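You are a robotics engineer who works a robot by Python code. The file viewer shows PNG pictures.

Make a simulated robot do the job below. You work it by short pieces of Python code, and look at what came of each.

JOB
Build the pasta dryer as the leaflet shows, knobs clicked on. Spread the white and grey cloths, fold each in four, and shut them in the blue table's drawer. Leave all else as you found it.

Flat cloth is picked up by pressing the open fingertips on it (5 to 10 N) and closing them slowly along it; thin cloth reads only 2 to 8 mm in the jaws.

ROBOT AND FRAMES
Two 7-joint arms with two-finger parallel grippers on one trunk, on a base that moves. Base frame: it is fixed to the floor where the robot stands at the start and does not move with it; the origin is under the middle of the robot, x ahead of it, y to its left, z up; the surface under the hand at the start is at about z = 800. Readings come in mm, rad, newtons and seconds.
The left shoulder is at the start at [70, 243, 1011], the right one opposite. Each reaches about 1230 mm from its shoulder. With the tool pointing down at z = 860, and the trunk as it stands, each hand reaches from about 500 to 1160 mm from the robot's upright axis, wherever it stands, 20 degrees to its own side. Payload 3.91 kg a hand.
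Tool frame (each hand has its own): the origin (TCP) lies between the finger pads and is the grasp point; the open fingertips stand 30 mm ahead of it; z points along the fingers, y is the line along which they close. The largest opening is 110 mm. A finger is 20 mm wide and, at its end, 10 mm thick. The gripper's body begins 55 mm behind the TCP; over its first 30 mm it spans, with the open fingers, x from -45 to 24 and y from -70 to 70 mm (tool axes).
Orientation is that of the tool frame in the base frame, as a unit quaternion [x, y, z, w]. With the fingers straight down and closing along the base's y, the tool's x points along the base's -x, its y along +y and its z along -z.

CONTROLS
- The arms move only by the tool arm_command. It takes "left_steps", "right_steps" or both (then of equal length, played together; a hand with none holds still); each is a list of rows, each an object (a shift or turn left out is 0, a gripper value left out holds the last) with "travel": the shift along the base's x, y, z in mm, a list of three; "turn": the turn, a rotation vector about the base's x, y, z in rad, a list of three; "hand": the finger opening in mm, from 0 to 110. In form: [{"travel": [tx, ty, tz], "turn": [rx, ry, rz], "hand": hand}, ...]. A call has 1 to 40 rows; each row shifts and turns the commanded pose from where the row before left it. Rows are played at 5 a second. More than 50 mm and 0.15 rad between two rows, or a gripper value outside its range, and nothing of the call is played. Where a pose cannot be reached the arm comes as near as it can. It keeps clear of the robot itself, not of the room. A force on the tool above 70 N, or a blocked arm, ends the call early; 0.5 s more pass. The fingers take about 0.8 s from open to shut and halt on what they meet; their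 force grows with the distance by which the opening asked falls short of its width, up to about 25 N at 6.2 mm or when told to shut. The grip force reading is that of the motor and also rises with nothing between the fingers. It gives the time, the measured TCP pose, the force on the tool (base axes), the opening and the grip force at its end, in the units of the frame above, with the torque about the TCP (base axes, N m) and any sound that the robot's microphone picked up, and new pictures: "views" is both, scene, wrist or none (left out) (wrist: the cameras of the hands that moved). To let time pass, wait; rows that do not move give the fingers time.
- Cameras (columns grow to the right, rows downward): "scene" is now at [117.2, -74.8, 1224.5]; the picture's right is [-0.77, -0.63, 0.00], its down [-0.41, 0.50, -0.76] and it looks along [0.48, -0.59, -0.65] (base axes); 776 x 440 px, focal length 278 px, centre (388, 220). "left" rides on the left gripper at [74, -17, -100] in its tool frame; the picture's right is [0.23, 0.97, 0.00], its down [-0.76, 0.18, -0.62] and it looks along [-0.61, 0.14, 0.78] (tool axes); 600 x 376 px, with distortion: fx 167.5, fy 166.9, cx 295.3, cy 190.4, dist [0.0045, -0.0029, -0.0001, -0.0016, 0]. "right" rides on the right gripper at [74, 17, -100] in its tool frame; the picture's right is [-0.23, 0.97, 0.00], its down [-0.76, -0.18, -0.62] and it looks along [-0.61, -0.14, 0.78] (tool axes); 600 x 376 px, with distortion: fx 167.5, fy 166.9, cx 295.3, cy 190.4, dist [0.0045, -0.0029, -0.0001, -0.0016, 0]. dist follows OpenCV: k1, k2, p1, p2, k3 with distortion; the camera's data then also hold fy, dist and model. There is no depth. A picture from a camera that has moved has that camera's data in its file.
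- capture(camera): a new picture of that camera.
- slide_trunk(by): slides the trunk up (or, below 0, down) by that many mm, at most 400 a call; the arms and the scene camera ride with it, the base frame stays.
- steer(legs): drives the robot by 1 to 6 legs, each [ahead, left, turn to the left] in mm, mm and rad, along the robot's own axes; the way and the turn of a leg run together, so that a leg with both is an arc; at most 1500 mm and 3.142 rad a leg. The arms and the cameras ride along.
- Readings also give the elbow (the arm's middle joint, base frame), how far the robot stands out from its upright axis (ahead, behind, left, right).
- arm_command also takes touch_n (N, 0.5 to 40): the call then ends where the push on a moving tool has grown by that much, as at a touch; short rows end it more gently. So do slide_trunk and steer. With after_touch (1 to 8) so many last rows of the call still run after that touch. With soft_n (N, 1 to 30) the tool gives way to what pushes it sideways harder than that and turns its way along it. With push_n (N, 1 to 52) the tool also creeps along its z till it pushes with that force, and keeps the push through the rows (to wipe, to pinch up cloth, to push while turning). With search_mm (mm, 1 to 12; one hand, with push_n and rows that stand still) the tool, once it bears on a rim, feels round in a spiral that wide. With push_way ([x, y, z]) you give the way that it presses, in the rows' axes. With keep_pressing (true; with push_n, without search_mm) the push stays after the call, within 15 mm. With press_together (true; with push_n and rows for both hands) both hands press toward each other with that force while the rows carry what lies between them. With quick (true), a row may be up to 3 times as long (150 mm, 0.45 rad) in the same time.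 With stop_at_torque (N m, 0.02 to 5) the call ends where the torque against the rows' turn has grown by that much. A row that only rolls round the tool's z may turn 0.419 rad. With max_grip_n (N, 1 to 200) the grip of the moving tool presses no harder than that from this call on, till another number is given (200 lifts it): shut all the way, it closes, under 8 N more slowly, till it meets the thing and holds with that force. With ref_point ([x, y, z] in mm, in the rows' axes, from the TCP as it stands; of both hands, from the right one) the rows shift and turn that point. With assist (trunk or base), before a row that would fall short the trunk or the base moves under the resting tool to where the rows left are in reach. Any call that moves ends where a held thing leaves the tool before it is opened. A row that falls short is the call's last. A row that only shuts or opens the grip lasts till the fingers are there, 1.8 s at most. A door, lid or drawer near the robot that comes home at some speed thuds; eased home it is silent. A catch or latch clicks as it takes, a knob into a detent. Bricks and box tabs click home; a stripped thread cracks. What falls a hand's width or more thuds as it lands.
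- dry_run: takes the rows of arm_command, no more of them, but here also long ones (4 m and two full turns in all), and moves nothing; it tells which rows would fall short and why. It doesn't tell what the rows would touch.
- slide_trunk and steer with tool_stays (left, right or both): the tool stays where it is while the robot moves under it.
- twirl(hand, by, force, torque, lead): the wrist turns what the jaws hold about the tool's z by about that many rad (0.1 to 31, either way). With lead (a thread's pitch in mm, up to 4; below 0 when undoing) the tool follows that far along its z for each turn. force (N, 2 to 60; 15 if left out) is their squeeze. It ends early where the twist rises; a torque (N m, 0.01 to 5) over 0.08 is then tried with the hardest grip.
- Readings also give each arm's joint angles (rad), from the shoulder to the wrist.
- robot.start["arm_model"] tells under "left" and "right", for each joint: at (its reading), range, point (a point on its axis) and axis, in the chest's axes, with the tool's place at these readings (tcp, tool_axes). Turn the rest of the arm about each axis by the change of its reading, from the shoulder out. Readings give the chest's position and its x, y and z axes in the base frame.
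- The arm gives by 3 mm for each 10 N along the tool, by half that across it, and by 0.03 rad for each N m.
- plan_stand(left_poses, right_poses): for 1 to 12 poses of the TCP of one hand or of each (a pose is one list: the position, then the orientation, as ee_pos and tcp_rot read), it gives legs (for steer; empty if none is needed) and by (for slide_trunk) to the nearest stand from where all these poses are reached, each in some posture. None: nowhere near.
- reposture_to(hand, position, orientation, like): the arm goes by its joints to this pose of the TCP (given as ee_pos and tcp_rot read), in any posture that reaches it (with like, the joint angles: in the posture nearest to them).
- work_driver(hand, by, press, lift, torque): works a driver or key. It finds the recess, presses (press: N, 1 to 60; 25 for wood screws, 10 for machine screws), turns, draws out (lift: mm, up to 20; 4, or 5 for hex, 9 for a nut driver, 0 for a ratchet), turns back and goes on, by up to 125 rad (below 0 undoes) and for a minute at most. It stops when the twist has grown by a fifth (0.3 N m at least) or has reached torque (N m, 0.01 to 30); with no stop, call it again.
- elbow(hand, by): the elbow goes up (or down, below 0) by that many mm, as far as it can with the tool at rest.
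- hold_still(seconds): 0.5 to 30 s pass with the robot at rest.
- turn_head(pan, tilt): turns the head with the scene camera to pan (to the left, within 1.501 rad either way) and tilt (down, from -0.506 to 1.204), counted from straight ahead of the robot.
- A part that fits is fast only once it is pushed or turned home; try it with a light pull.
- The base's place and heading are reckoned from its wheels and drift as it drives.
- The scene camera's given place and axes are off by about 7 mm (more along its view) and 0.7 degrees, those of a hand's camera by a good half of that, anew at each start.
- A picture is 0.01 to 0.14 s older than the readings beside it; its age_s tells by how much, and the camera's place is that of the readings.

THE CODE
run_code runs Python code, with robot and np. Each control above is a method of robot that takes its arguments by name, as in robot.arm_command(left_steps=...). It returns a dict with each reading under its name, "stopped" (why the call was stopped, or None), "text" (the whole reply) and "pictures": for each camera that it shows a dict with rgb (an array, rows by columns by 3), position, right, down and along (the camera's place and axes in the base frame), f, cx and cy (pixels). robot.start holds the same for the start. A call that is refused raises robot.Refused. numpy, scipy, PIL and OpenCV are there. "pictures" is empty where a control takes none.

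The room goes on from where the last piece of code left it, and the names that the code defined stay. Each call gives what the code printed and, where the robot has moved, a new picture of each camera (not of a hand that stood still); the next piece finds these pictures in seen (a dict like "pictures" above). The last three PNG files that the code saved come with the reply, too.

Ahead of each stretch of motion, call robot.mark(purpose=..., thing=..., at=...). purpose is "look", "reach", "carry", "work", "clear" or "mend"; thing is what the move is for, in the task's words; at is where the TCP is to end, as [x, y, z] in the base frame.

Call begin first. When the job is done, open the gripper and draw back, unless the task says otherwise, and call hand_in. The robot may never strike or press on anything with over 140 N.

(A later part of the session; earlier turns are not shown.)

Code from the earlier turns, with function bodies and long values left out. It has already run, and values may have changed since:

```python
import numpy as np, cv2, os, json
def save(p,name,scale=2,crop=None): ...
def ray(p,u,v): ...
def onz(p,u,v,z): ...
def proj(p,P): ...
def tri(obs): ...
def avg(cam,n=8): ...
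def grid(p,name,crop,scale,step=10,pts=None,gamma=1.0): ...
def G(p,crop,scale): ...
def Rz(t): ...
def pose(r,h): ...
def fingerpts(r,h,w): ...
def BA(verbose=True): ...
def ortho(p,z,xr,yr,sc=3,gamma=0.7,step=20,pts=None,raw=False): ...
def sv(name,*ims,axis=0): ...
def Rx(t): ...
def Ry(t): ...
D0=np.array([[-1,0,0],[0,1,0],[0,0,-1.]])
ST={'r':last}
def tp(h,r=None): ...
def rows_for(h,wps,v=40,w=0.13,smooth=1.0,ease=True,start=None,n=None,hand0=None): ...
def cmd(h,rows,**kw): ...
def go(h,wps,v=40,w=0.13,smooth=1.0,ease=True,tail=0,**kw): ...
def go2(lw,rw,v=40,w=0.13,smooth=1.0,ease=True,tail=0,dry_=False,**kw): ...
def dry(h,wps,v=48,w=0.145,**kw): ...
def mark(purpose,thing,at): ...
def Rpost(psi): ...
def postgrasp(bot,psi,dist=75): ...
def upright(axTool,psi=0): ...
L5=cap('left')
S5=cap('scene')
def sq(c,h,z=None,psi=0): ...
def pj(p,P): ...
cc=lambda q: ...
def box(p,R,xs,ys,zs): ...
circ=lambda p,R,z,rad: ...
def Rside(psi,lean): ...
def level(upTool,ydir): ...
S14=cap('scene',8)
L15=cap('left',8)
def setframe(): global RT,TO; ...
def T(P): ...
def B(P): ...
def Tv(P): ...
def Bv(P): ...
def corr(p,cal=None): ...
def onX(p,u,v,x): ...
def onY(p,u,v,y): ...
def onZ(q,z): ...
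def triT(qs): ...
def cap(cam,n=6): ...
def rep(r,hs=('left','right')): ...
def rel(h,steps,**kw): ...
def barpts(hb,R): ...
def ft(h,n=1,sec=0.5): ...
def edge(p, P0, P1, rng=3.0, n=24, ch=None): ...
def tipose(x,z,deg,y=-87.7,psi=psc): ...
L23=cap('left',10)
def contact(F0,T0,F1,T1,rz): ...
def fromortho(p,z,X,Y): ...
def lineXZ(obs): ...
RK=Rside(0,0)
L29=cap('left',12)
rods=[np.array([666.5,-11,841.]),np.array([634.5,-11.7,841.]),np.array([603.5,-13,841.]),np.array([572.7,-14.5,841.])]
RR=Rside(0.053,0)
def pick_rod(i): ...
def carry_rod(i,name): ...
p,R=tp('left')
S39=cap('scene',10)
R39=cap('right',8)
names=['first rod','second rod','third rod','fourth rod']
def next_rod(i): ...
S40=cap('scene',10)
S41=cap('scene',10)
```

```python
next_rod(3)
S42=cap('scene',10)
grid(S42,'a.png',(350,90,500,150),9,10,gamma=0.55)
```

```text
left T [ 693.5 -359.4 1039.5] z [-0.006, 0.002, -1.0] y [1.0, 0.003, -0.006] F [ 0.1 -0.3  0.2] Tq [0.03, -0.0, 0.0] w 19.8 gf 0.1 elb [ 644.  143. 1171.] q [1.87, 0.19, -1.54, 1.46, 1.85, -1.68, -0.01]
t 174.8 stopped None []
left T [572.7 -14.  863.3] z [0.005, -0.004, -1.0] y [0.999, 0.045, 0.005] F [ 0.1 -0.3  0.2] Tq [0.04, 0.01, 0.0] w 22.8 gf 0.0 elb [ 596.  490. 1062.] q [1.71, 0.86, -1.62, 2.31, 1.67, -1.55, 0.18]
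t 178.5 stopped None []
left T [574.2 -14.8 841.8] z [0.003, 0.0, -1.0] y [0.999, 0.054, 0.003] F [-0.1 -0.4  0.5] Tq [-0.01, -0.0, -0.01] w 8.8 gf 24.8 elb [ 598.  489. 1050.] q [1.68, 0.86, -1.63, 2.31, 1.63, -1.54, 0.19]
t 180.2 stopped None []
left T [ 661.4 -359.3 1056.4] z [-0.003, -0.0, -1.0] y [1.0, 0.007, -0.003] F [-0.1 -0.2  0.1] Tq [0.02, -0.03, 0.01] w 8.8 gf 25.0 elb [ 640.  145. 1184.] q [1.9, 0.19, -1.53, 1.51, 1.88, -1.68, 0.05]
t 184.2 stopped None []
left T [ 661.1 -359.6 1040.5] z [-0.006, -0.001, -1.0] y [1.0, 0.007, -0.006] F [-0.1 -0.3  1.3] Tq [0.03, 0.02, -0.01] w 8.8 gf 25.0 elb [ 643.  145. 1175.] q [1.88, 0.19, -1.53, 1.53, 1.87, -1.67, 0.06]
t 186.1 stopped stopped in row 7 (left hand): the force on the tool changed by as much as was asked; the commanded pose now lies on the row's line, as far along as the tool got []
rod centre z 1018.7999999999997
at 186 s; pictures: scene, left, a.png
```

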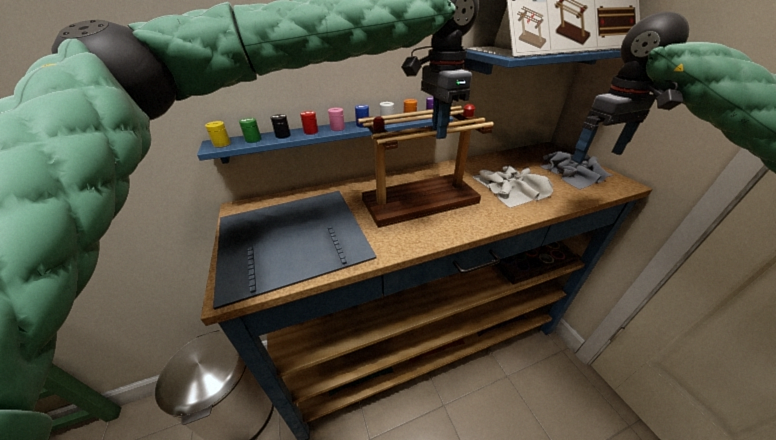

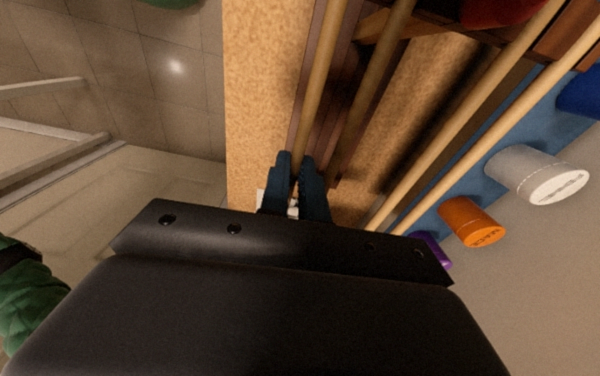

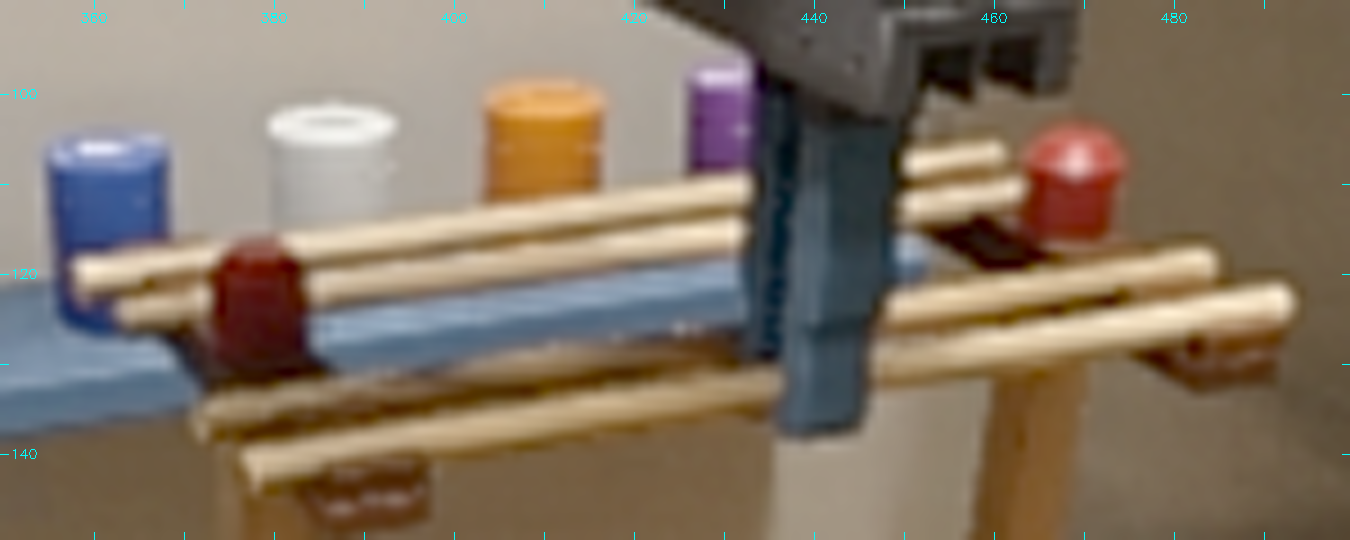

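```python
mark('clear','fourth rod',[560,-330,1110])
rel('left',[{'hand':20},{'hand':20}])
p,R=tp('left')
r=go('left',[(p+[0,0,55],RK),([560,-330,1110],Rside(0.8,0.3),40)],tail=1)
L43=cap('left',10);S43=cap('scene',10)
grid(S43,'a.png',(340,0,660,230),4,10,gamma=0.7)
sv('b.png',ortho(L43,1020,(630,830),(-520,-200),4,gamma=0.6,step=20))
```

```text
left T [ 661.3 -359.5 1039.9] z [-0.006, 0.002, -1.0] y [1.0, 0.007, -0.006] F [-0.1 -0.2  0.1] Tq [0.02, -0.01, 0.01] w 19.8 gf 0.1 elb [ 643.  145. 1174.] q [1.88, 0.19, -1.53, 1.53, 1.87, -1.67, 0.06]
t 187.0 stopped None []
left T [ 560.4 -330.  1110.6] z [0.215, -0.209, -0.954] y [0.698, 0.716, 0.001] F [ 0.3 -0.3  0.2] Tq [0.04, 0.03, 0.0] w 38.8 gf 0.0 elb [ 615.  205. 1255.] q [2.05, 0.29, -1.52, 1.84, 1.79, -1.48, 1.08]
t 189.2 stopped None []
at 189 s; pictures: scene, left, a.png, b.png
```

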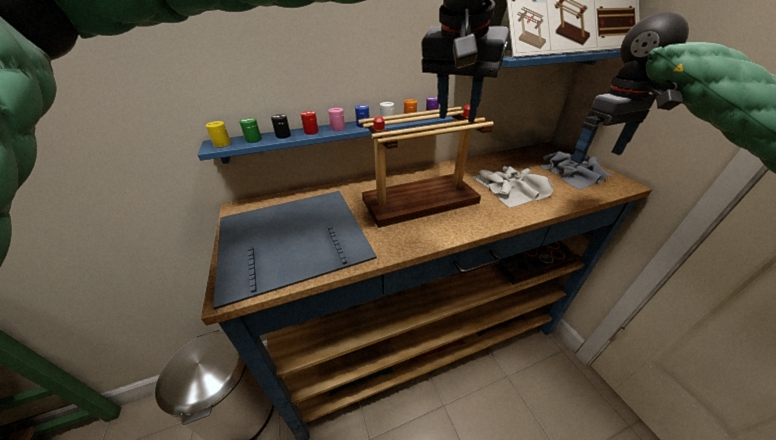

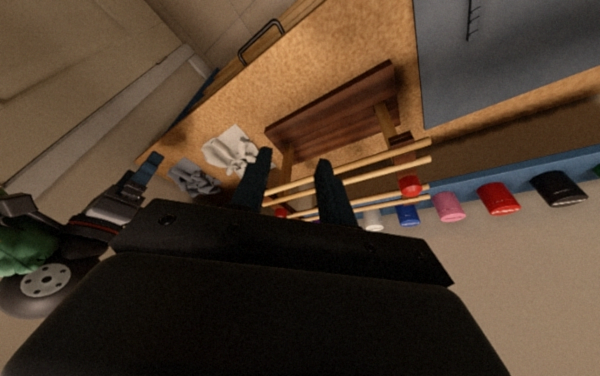

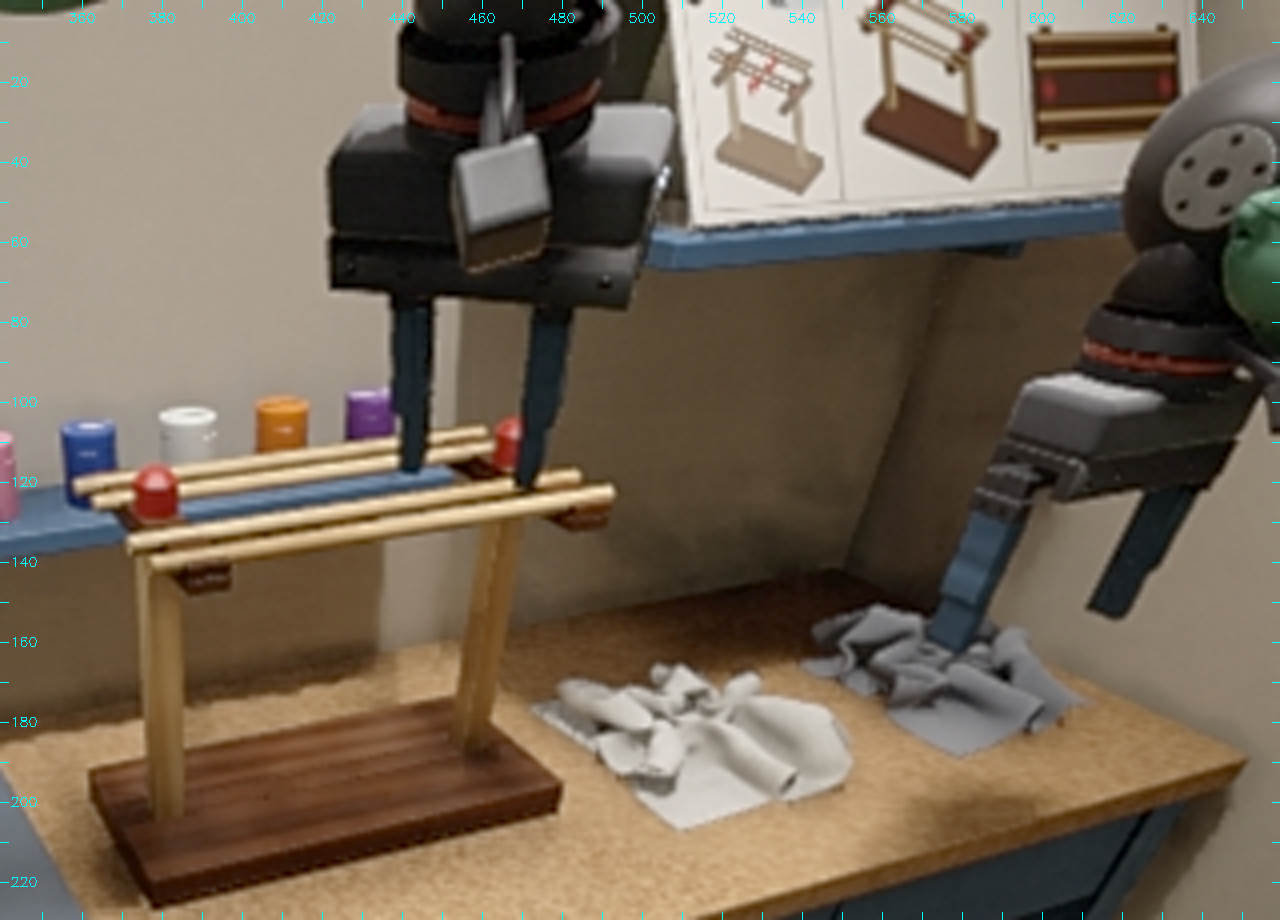

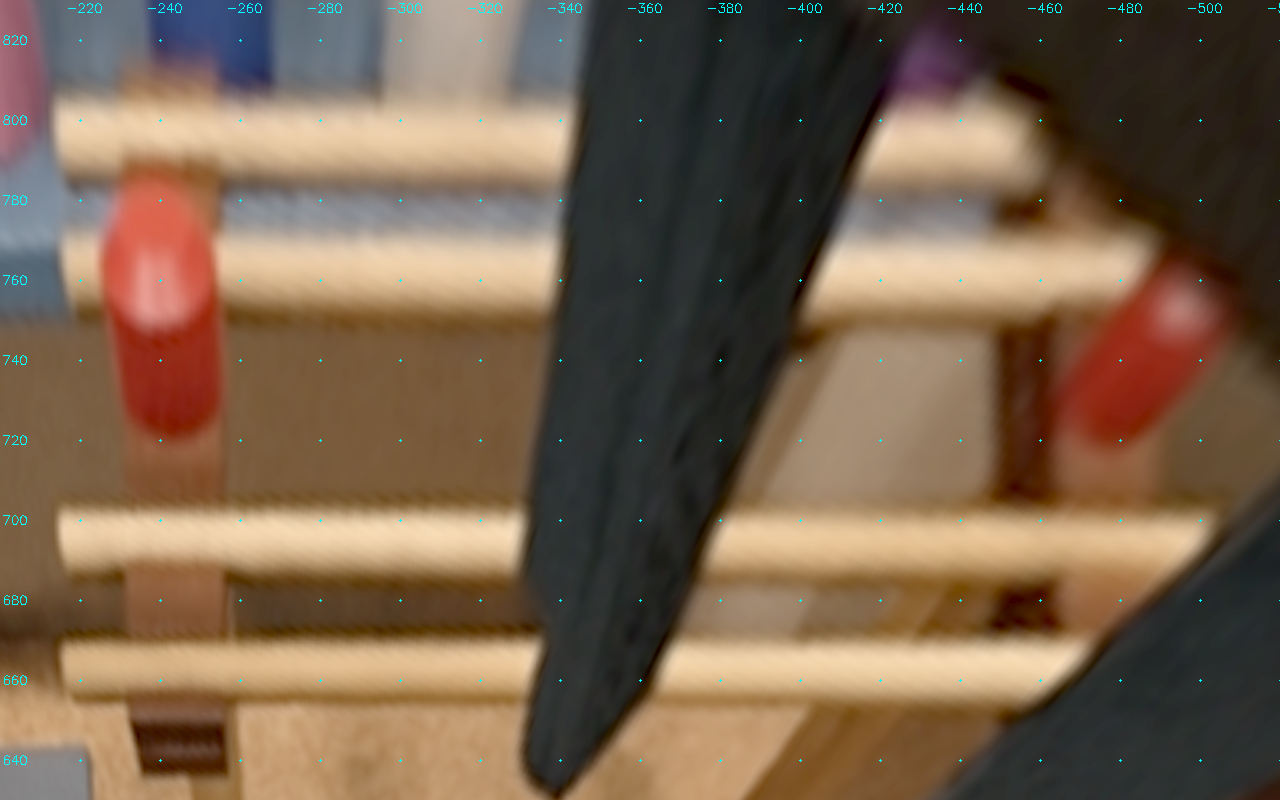

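```python
mark('look','room to spread the cloths',tp('left')[0])
r=robot.turn_head(pan=1.5,tilt=0.55);ST['r']=r
S44=cap('scene',8)
save(S44,'a.png',2)
rep(r)
```

```text
left T [ 560.3 -330.2 1110.6] z [0.214, -0.207, -0.955] y [0.7, 0.714, 0.002] F [ 0.2 -0.3  0.3] Tq [0.05, 0.03, 0.0] w 38.8 gf 0.0 elb [ 615.  205. 1255.] q [2.05, 0.29, -1.52, 1.84, 1.79, -1.48, 1.08]
right T [ 525.6 -693.2  991.7] z [-0.0, 0.002, -1.0] y [0.011, 1.0, 0.002] F [-0.3  0.1  0.1] Tq [-0.02, -0.04, 0.0] w 110.0 gf 0.0 elb [  77. -788.  974.] q [1.29, 1.22, -0.87, 1.83, -1.56, 2.01, -2.82]
t 191.3 stopped None []
at 191 s; pictures: scene, a.png
```

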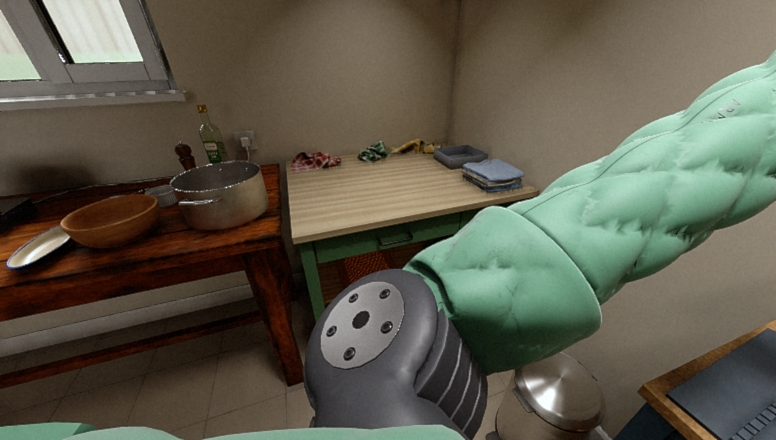

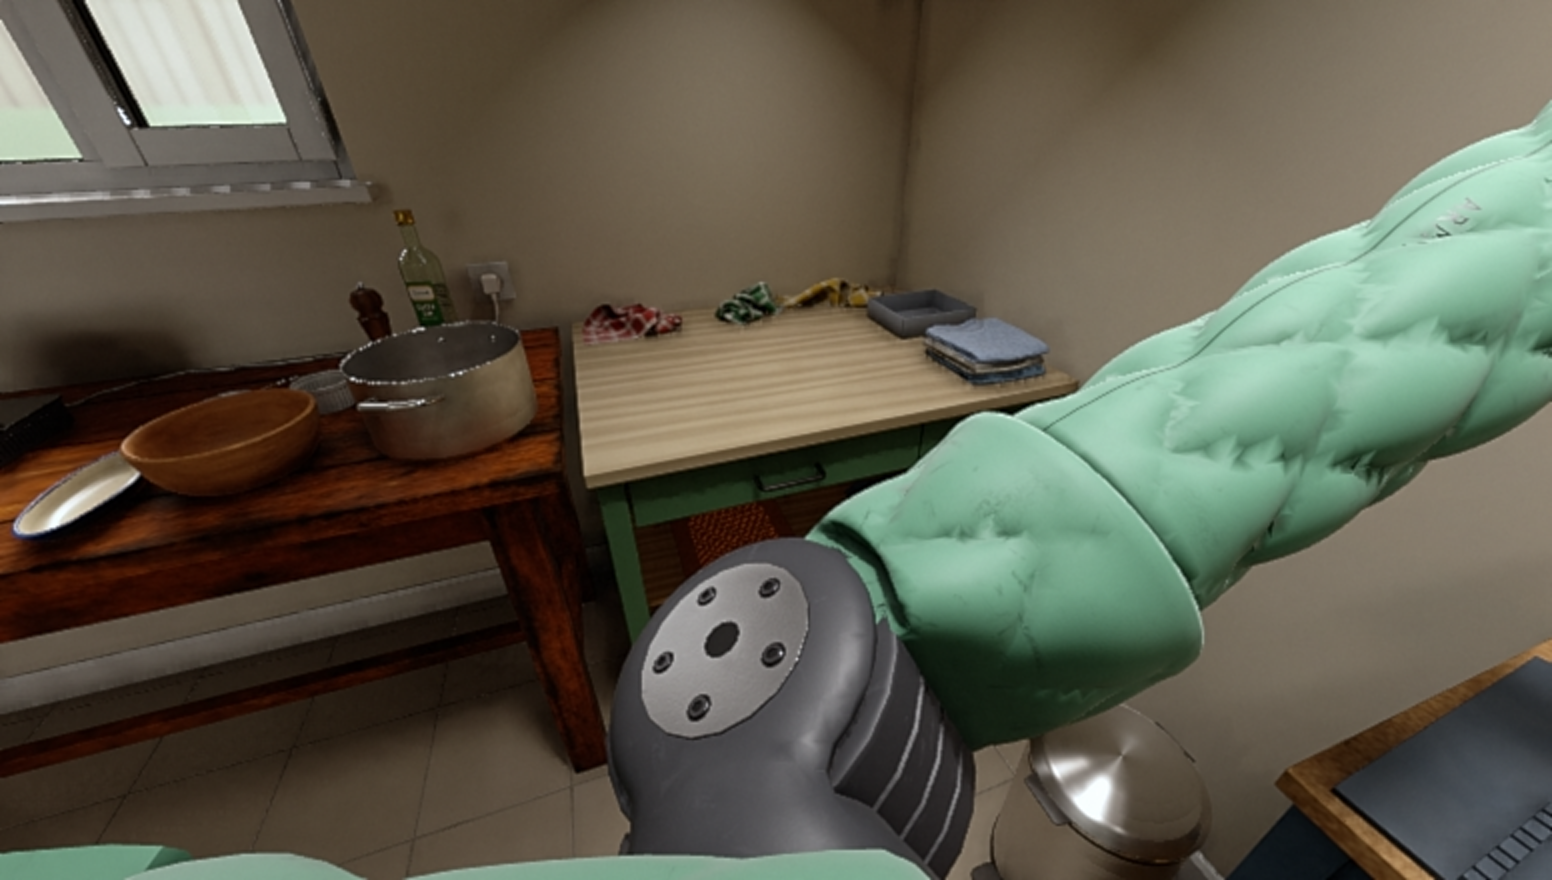

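```python
print('FR',triT([(S44,539,191),(S5,207,171)]))
grid(S44,'a.png',(270,130,560,270),5,10,gamma=0.7)
grid(S14,'b.png',(0,130,280,400),4,10,gamma=0.7)
for z in (760,800,830):
    print(z,[onZ((S44,u,v),z)[:2] for u,v in((292.5,238),(539,191),(286,163))],[onZ((S5,u,v),z)[:2] for u,v in((207,171),(0,322))])
```

```text
FR (array([970. , 828.4, 766.4]), [array([-0.1,  0.2]), array([-0.1, -0.2])])
760 [array([ 26.4, 837. ]), array([983.5, 840. ]), array([  23.3, 1580.2])] [array([979.8, 838.1]), array([343.7, 821.8])]
800 [array([ 31.3, 773.4]), array([909.2, 776.1]), array([  28.4, 1455.1])] [array([909.7, 769.2]), array([327.2, 754.3])]
830 [array([ 35. , 725.6]), array([853.6, 728.2]), array([  32.3, 1361.3])] [array([857.1, 717.6]), array([314.8, 703.7])]
at 191 s; pictures: a.png, b.png
```

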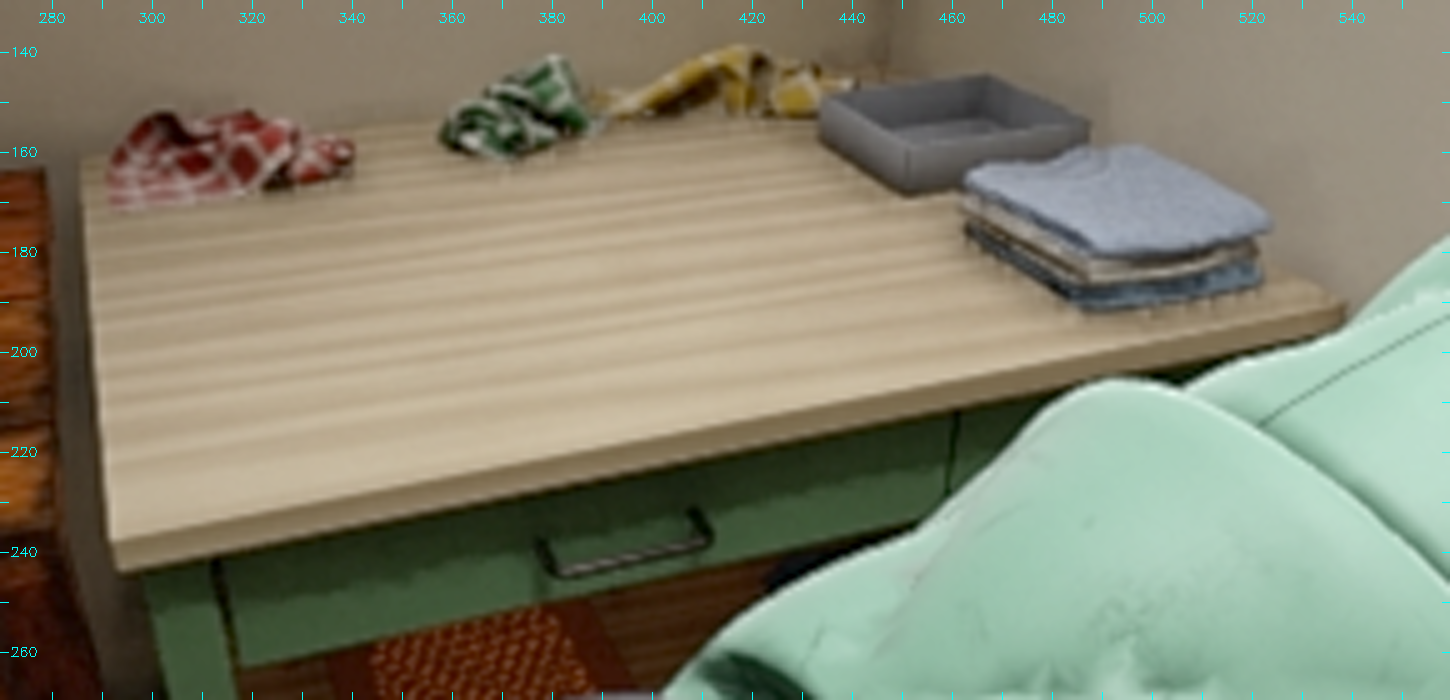

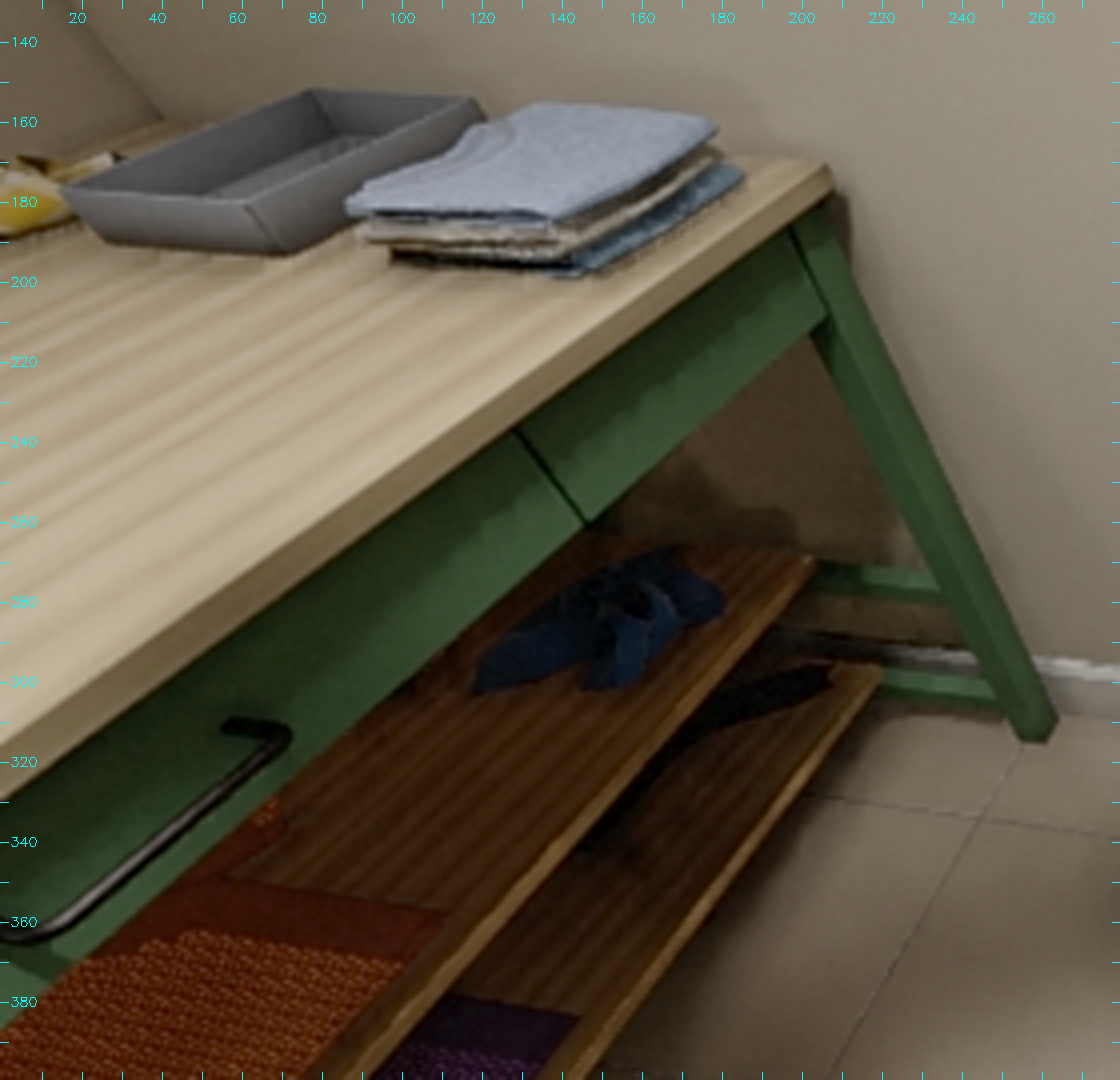

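```python
print('pot',onZ((S44,215,228),800),onZ((S44,264,205),800),'wood FR',onZ((S44,281,236),800))
mark('look','white cloth',tp('right')[0])
r=robot.turn_head(pan=-0.55,tilt=0.65);ST['r']=r
S45=cap('scene',12);R45=cap('right',12)
grid(R45,'a.png',(160,135,400,240),6,10,gamma=0.8)
uv=pj(S45,np.array([700,-780,810.]));u,v=int(uv[0]),int(uv[1])
grid(S45,'b.png',(u-80,v-45,u+80,v+45),9,10,gamma=0.8)
```

```text
pot [-189.5  911.6  800. ] [ -54.4 1020.5  800. ] wood FR [  0.4 795.6 800. ]
at 194 s; pictures: scene, a.png, b.png
```

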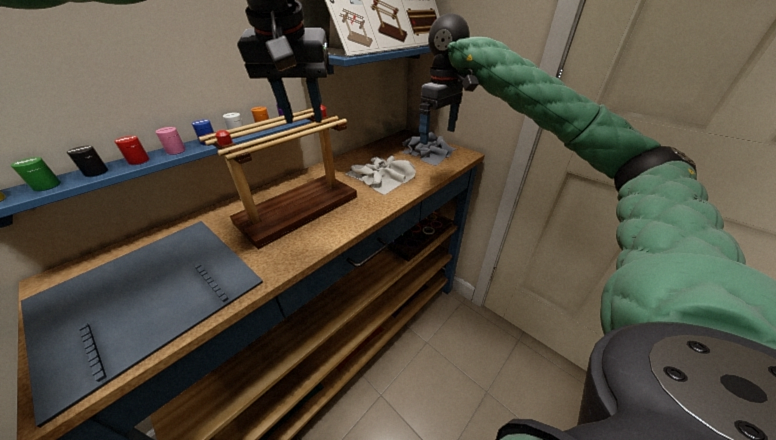

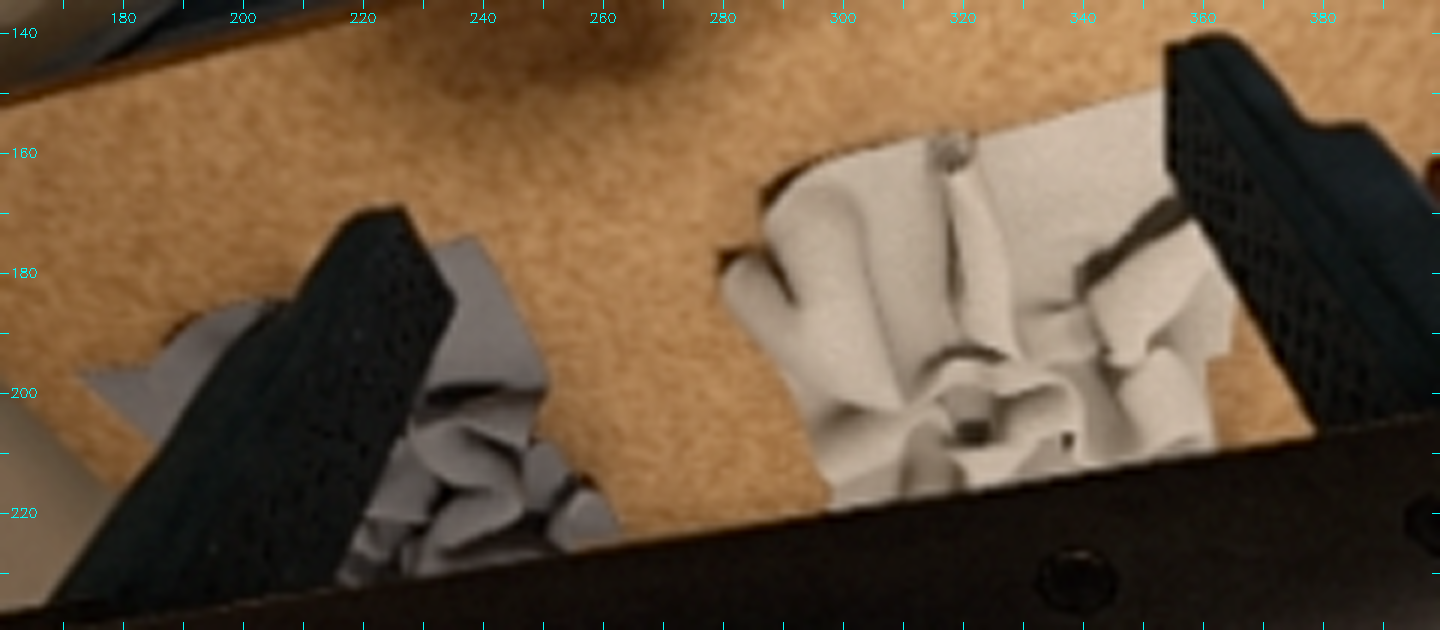

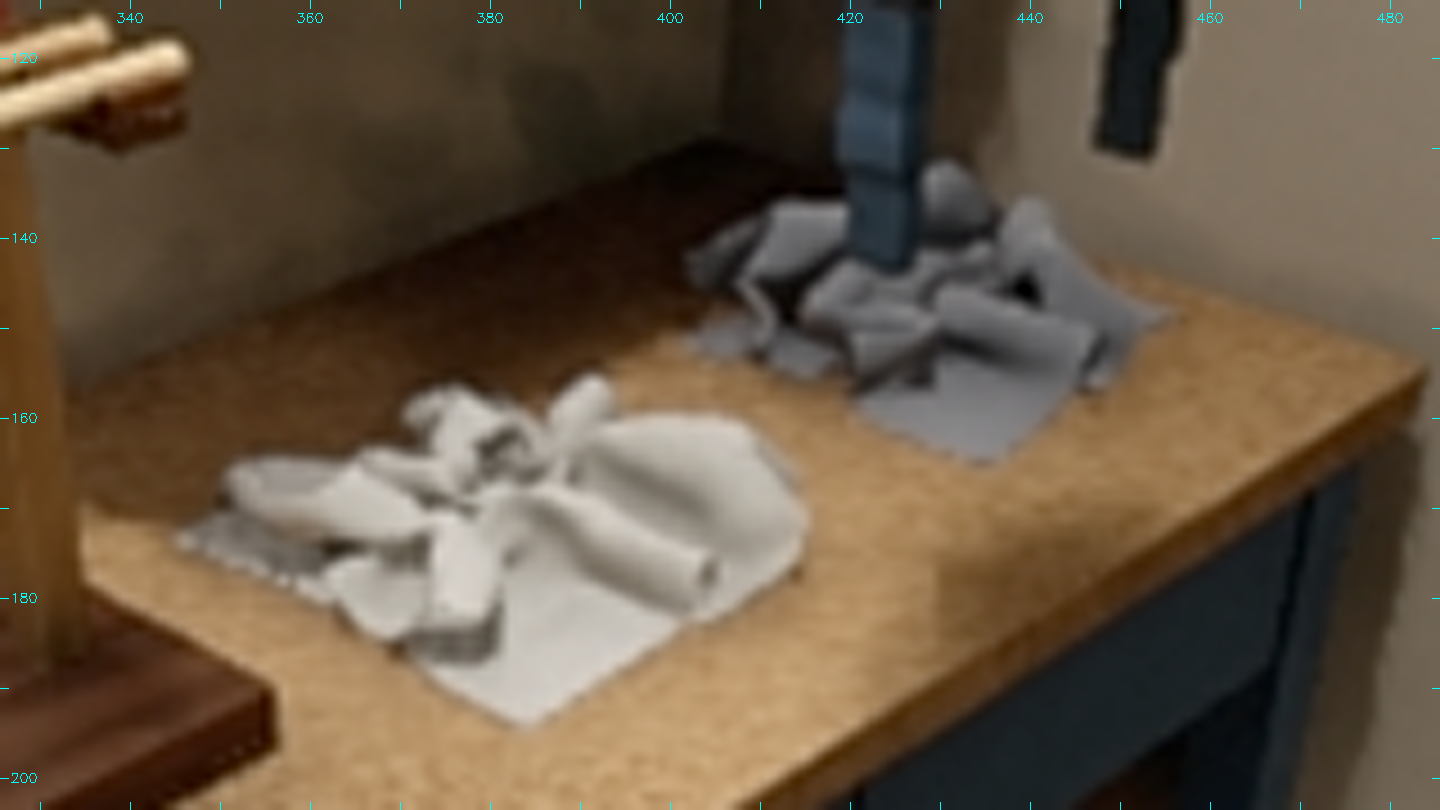

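```python
ims=[ortho(p,805,(590,830),(-780,-530),3,gamma=0.8,step=20) for p in(L15,L23,L29,L43)]
sv('a.png',np.concatenate(ims[:2],1),np.concatenate(ims[2:],1))
grid(L5,'b.png',(195,45,355,150),8,10,gamma=0.6)
```

```text
at 194 s; pictures: a.png, b.png
```

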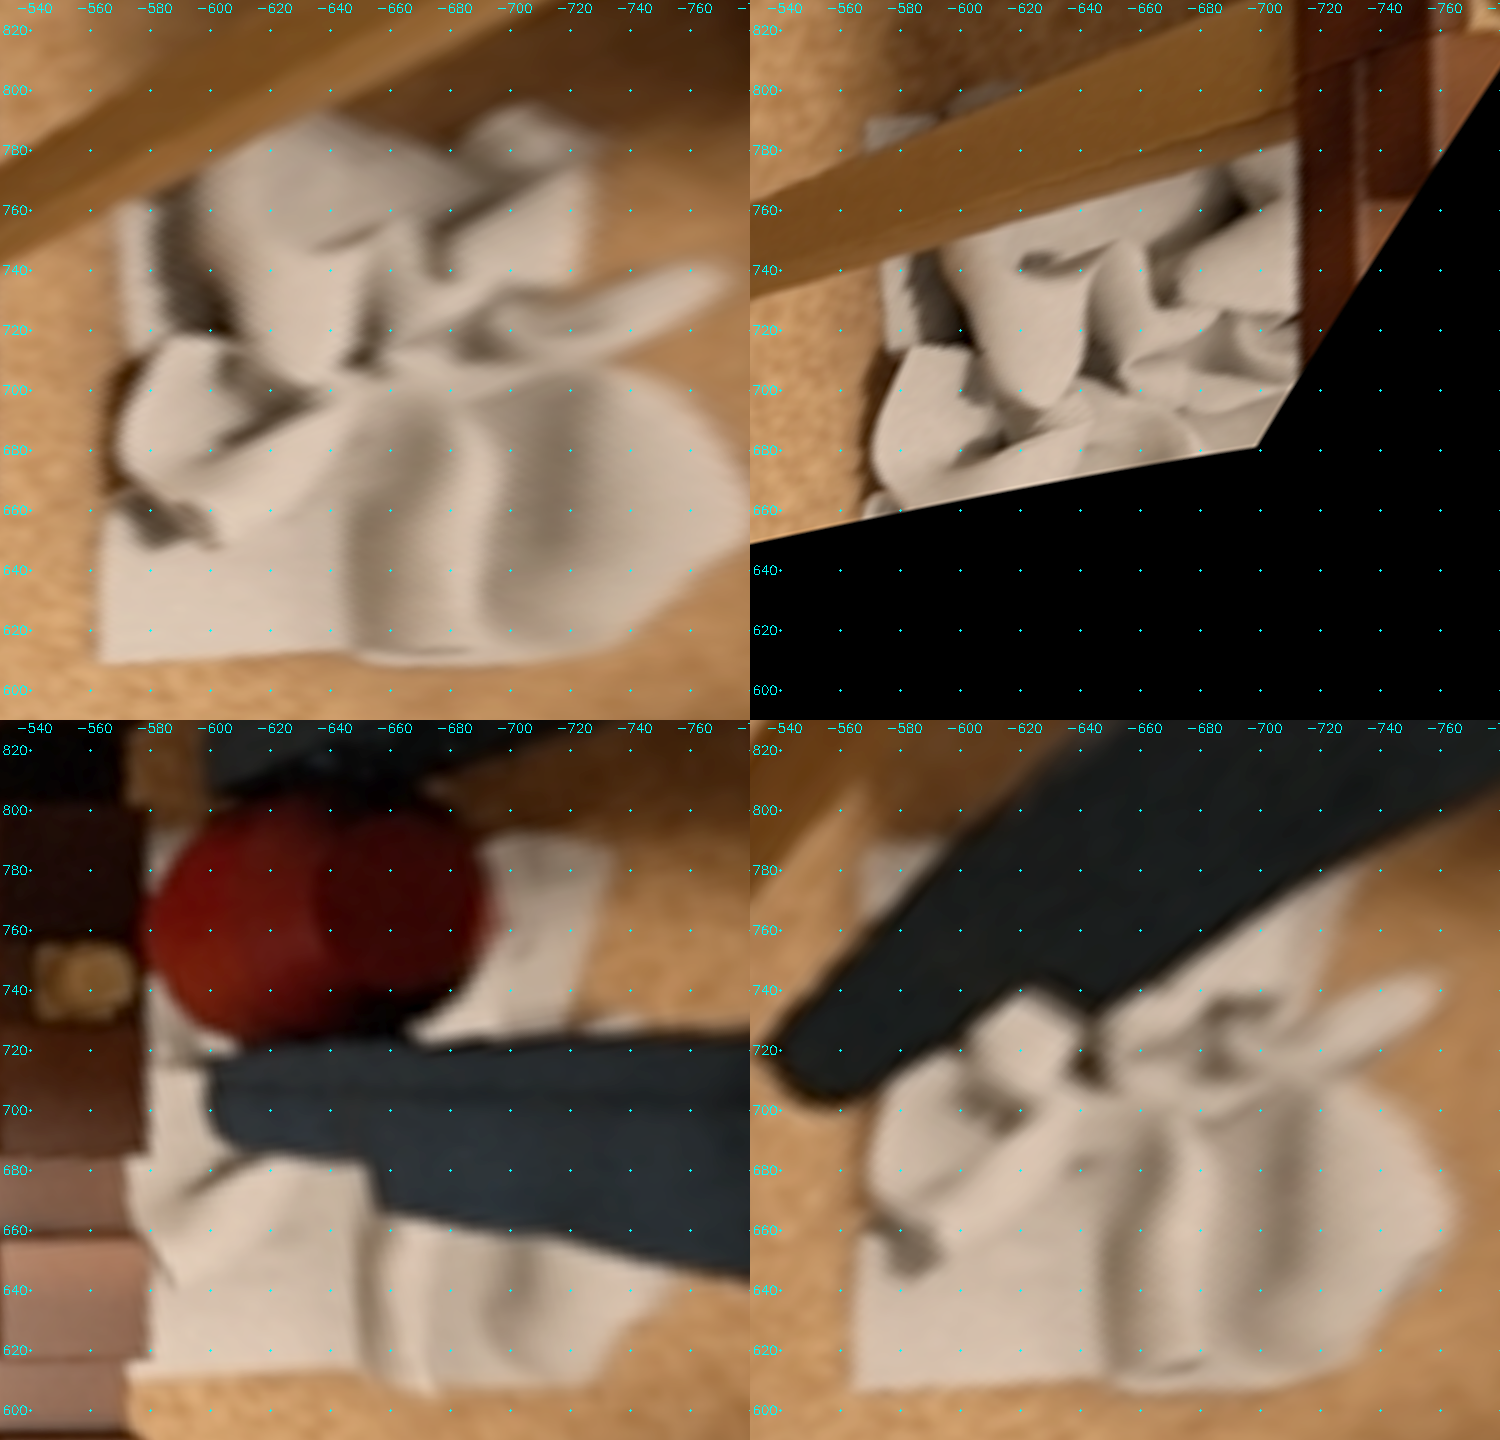

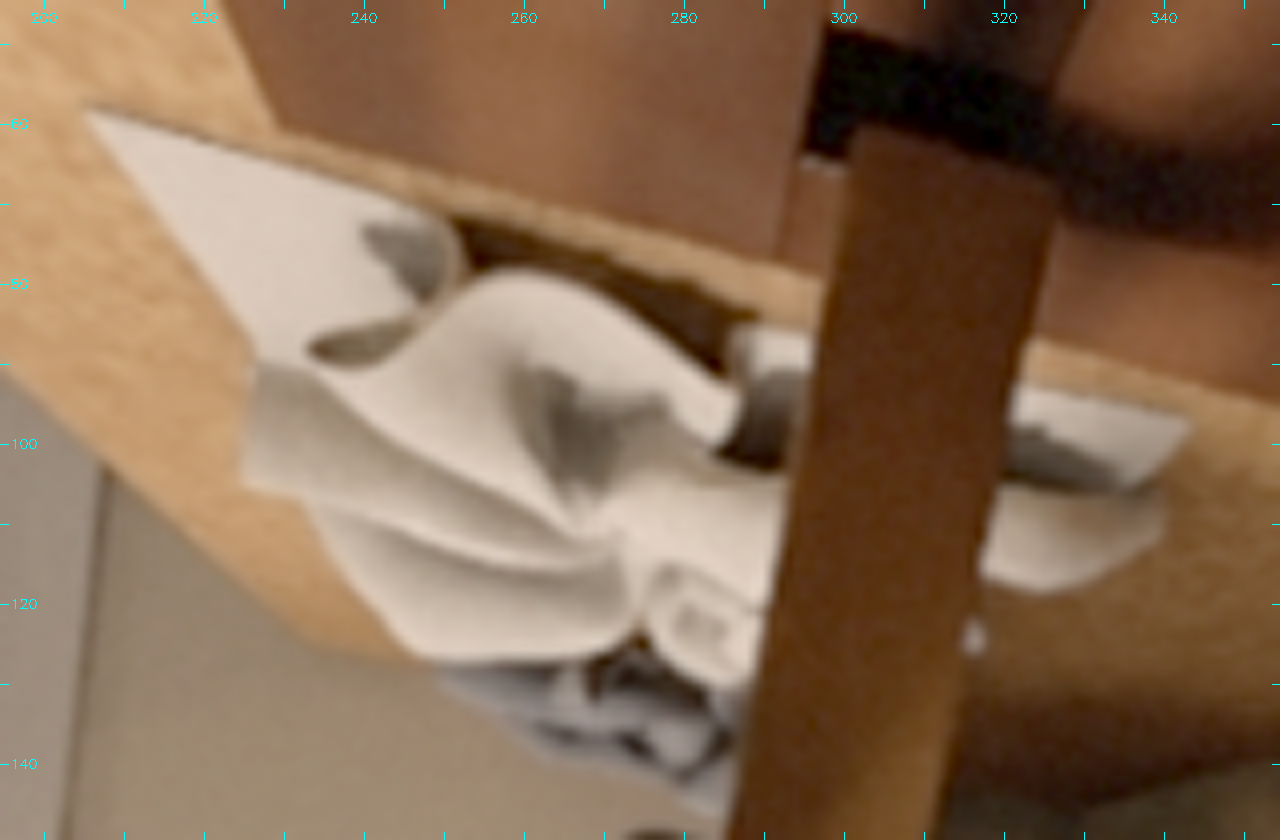

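```python
pA=np.array([620,-592,833.5])
dry('right',[(pA+[-10,-10,60],D0,36),(pA,D0)])
mark('reach','white cloth',pA)
r=go('right',[(pA+[-15,-15,70],D0,40),(pA+[0,0,22],D0,36)],tail=1)
R46=cap('right',8)
p,R=tp('right')
sv('a.png',ortho(R46,805,(570,700),(-690,-530),6,gamma=0.7,step=10,pts=[p]))
```

```text
6 every row is in reach
right T [ 619.7 -591.3  855.3] z [-0.002, -0.004, -1.0] y [0.001, 1.0, -0.004] F [-0.7  0.2  0. ] Tq [-0.05, -0.07, 0.01] w 37.8 gf 0.1 elb [ 159. -767.  943.] q [1.28, 1.06, -1.11, 1.83, -1.67, 1.8, -2.68]
t 195.3 stopped None []
at 195 s; pictures: scene, right, a.png
```

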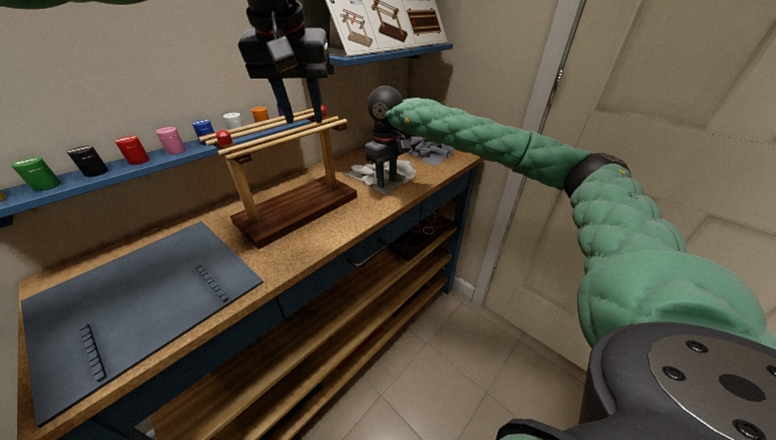

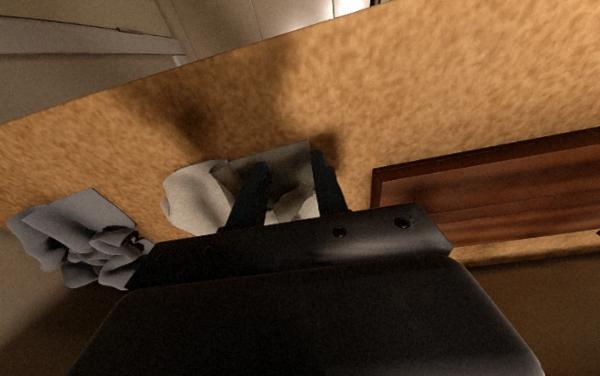

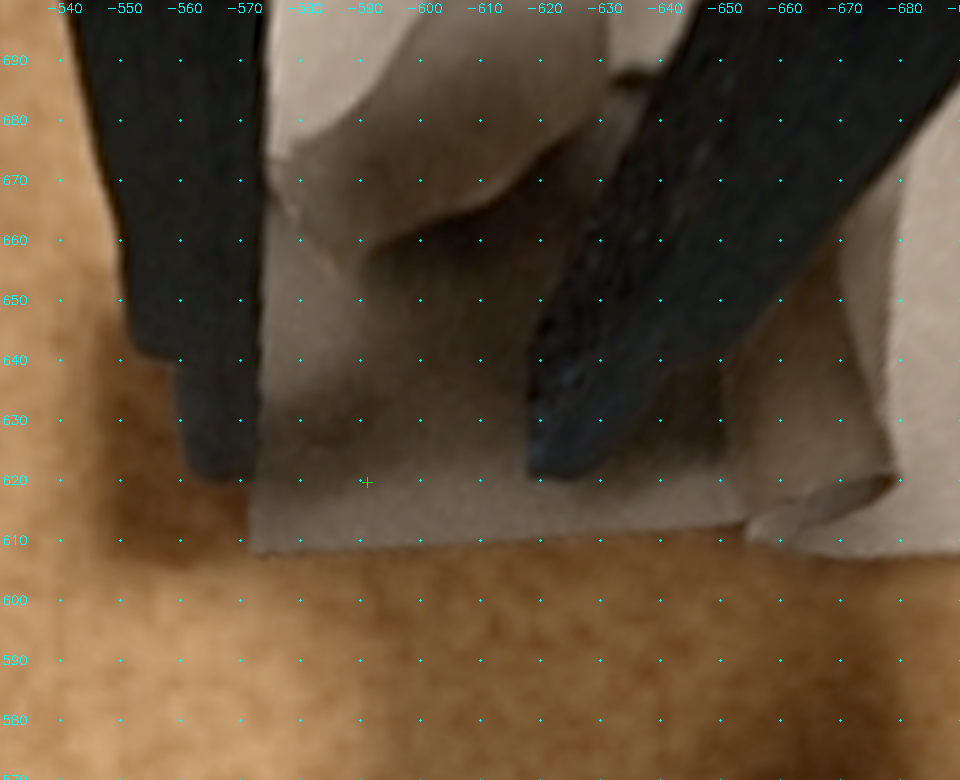

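```python
pA=np.array([621,-600,836.5])
r=go('right',[(pA,D0)],v=14)
r=rel('right',[{}]*4,push_n=7)
mark('work','white cloth',pA)
r=rel('right',[{'hand':w} for w in(32,27,22,17,12,7,0)]+[{},{}],push_n=7)
R47=cap('right',8)
grid(R47,'a.png',(230,110,370,230),8,10,gamma=0.6)
```

```text
right T [ 620.7 -600.3  836.8] z [0.003, 0.004, -1.0] y [0.001, 1.0, 0.004] F [-0.4  0.1  0.1] Tq [-0.03, -0.05, 0.0] w 37.8 gf 0.0 elb [ 153. -769.  937.] q [1.26, 1.07, -1.12, 1.82, -1.68, 1.77, -2.7]
t 196.2 stopped None []
right T [ 621.1 -600.9  831.7] z [0.004, 0.002, -1.0] y [0.001, 1.0, 0.002] F [-1.6 -0.3  9.1] Tq [-0.1, -0.05, 0.0] w 35.5 gf 2.0 elb [ 152. -768.  935.] q [1.25, 1.07, -1.12, 1.82, -1.69, 1.76, -2.71]
t 197.6 stopped None []
right T [ 621.2 -600.4  831.7] z [0.006, 0.001, -1.0] y [0.003, 1.0, 0.001] F [ 0.8 -0.2  7. ] Tq [-0.1, -0.09, 0.02] w 2.5 gf 21.2 elb [ 152. -768.  935.] q [1.25, 1.07, -1.12, 1.82, -1.69, 1.76, -2.7]
t 201.0 stopped None []
at 201 s; pictures: scene, right, a.png
```

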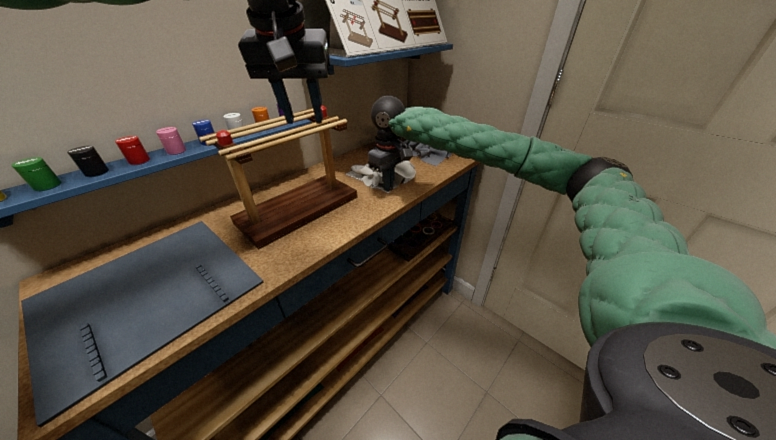

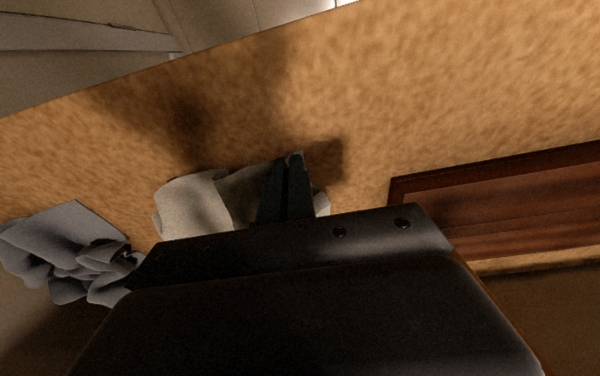

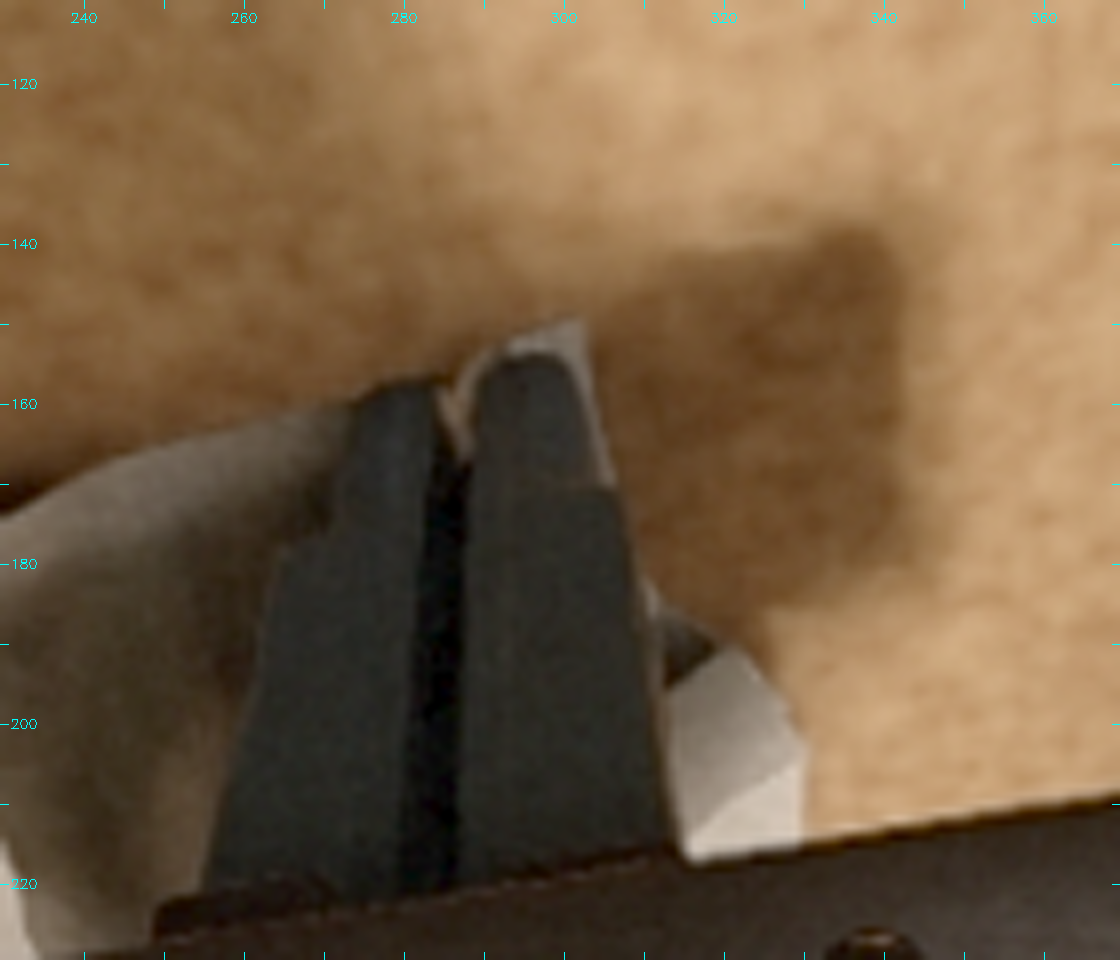

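```python
mark('carry','white cloth',[470,-580,1290])
def Rfwd(az,pitch,roll=0):
    # fingers point toward azimuth az, pitch below level; roll 0: closing level, camera underneath
    return Rz(az)@Ry(-(np.pi/2-pitch))@D0@Rz(roll)
RL=Rfwd(-0.9,np.radians(60))
lw=[([500,-270,1100],None),([430,-200,1050],RL,40)]
rw=[([615,-620,900],D0),([570,-640,1030],D0),([470,-580,1090],D0)]
go2(lw,rw,v=30,dry_=True)
r=go2(lw,rw,v=30)
r=robot.slide_trunk(by=200);ST['r']=r;rep(r)
S48=cap('scene',8);L48=cap('left',8);R48=cap('right',8)
```

```text
every row is in reach
left T [ 429.5 -200.2 1049.9] z [0.311, -0.391, -0.866] y [0.783, 0.623, 0.0] F [0.2 0.1 0.4] Tq [0.0, 0.03, -0.01] w 38.8 gf 0.1 elb [ 608.  315. 1248.] q [2.07, 0.49, -1.48, 2.38, 1.58, -1.33, 1.34]
right T [ 470.6 -580.7 1086.7] z [-0.008, 0.003, -1.0] y [-0.005, 1.0, 0.003] F [-0.1  0.2 -0.2] Tq [-0.05, -0.0, 0.01] w 2.5 gf 21.4 elb [  71. -788. 1059.] q [1.74, 1.24, -1.21, 2.0, -1.28, 2.02, -2.57]
t 204.1 stopped None []
left T [ 430.4 -200.2 1249.5] z [0.312, -0.389, -0.867] y [0.782, 0.624, 0.002] F [ 0.  -0.1  0.1] Tq [0.01, -0.01, 0.01] w 38.8 gf 0.0 elb [ 608.  315. 1448.] q [2.07, 0.49, -1.48, 2.38, 1.58, -1.33, 1.34]
right T [ 471.3 -580.2 1286.7] z [-0.01, 0.003, -1.0] y [-0.005, 1.0, 0.003] F [-0.5 -0.   0. ] Tq [-0.03, -0.05, 0.0] w 2.5 gf 20.9 elb [  70. -788. 1260.] q [1.74, 1.24, -1.21, 2.0, -1.28, 2.02, -2.57]
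t 207.3 stopped None []
at 209 s; pictures: scene, right, left
```

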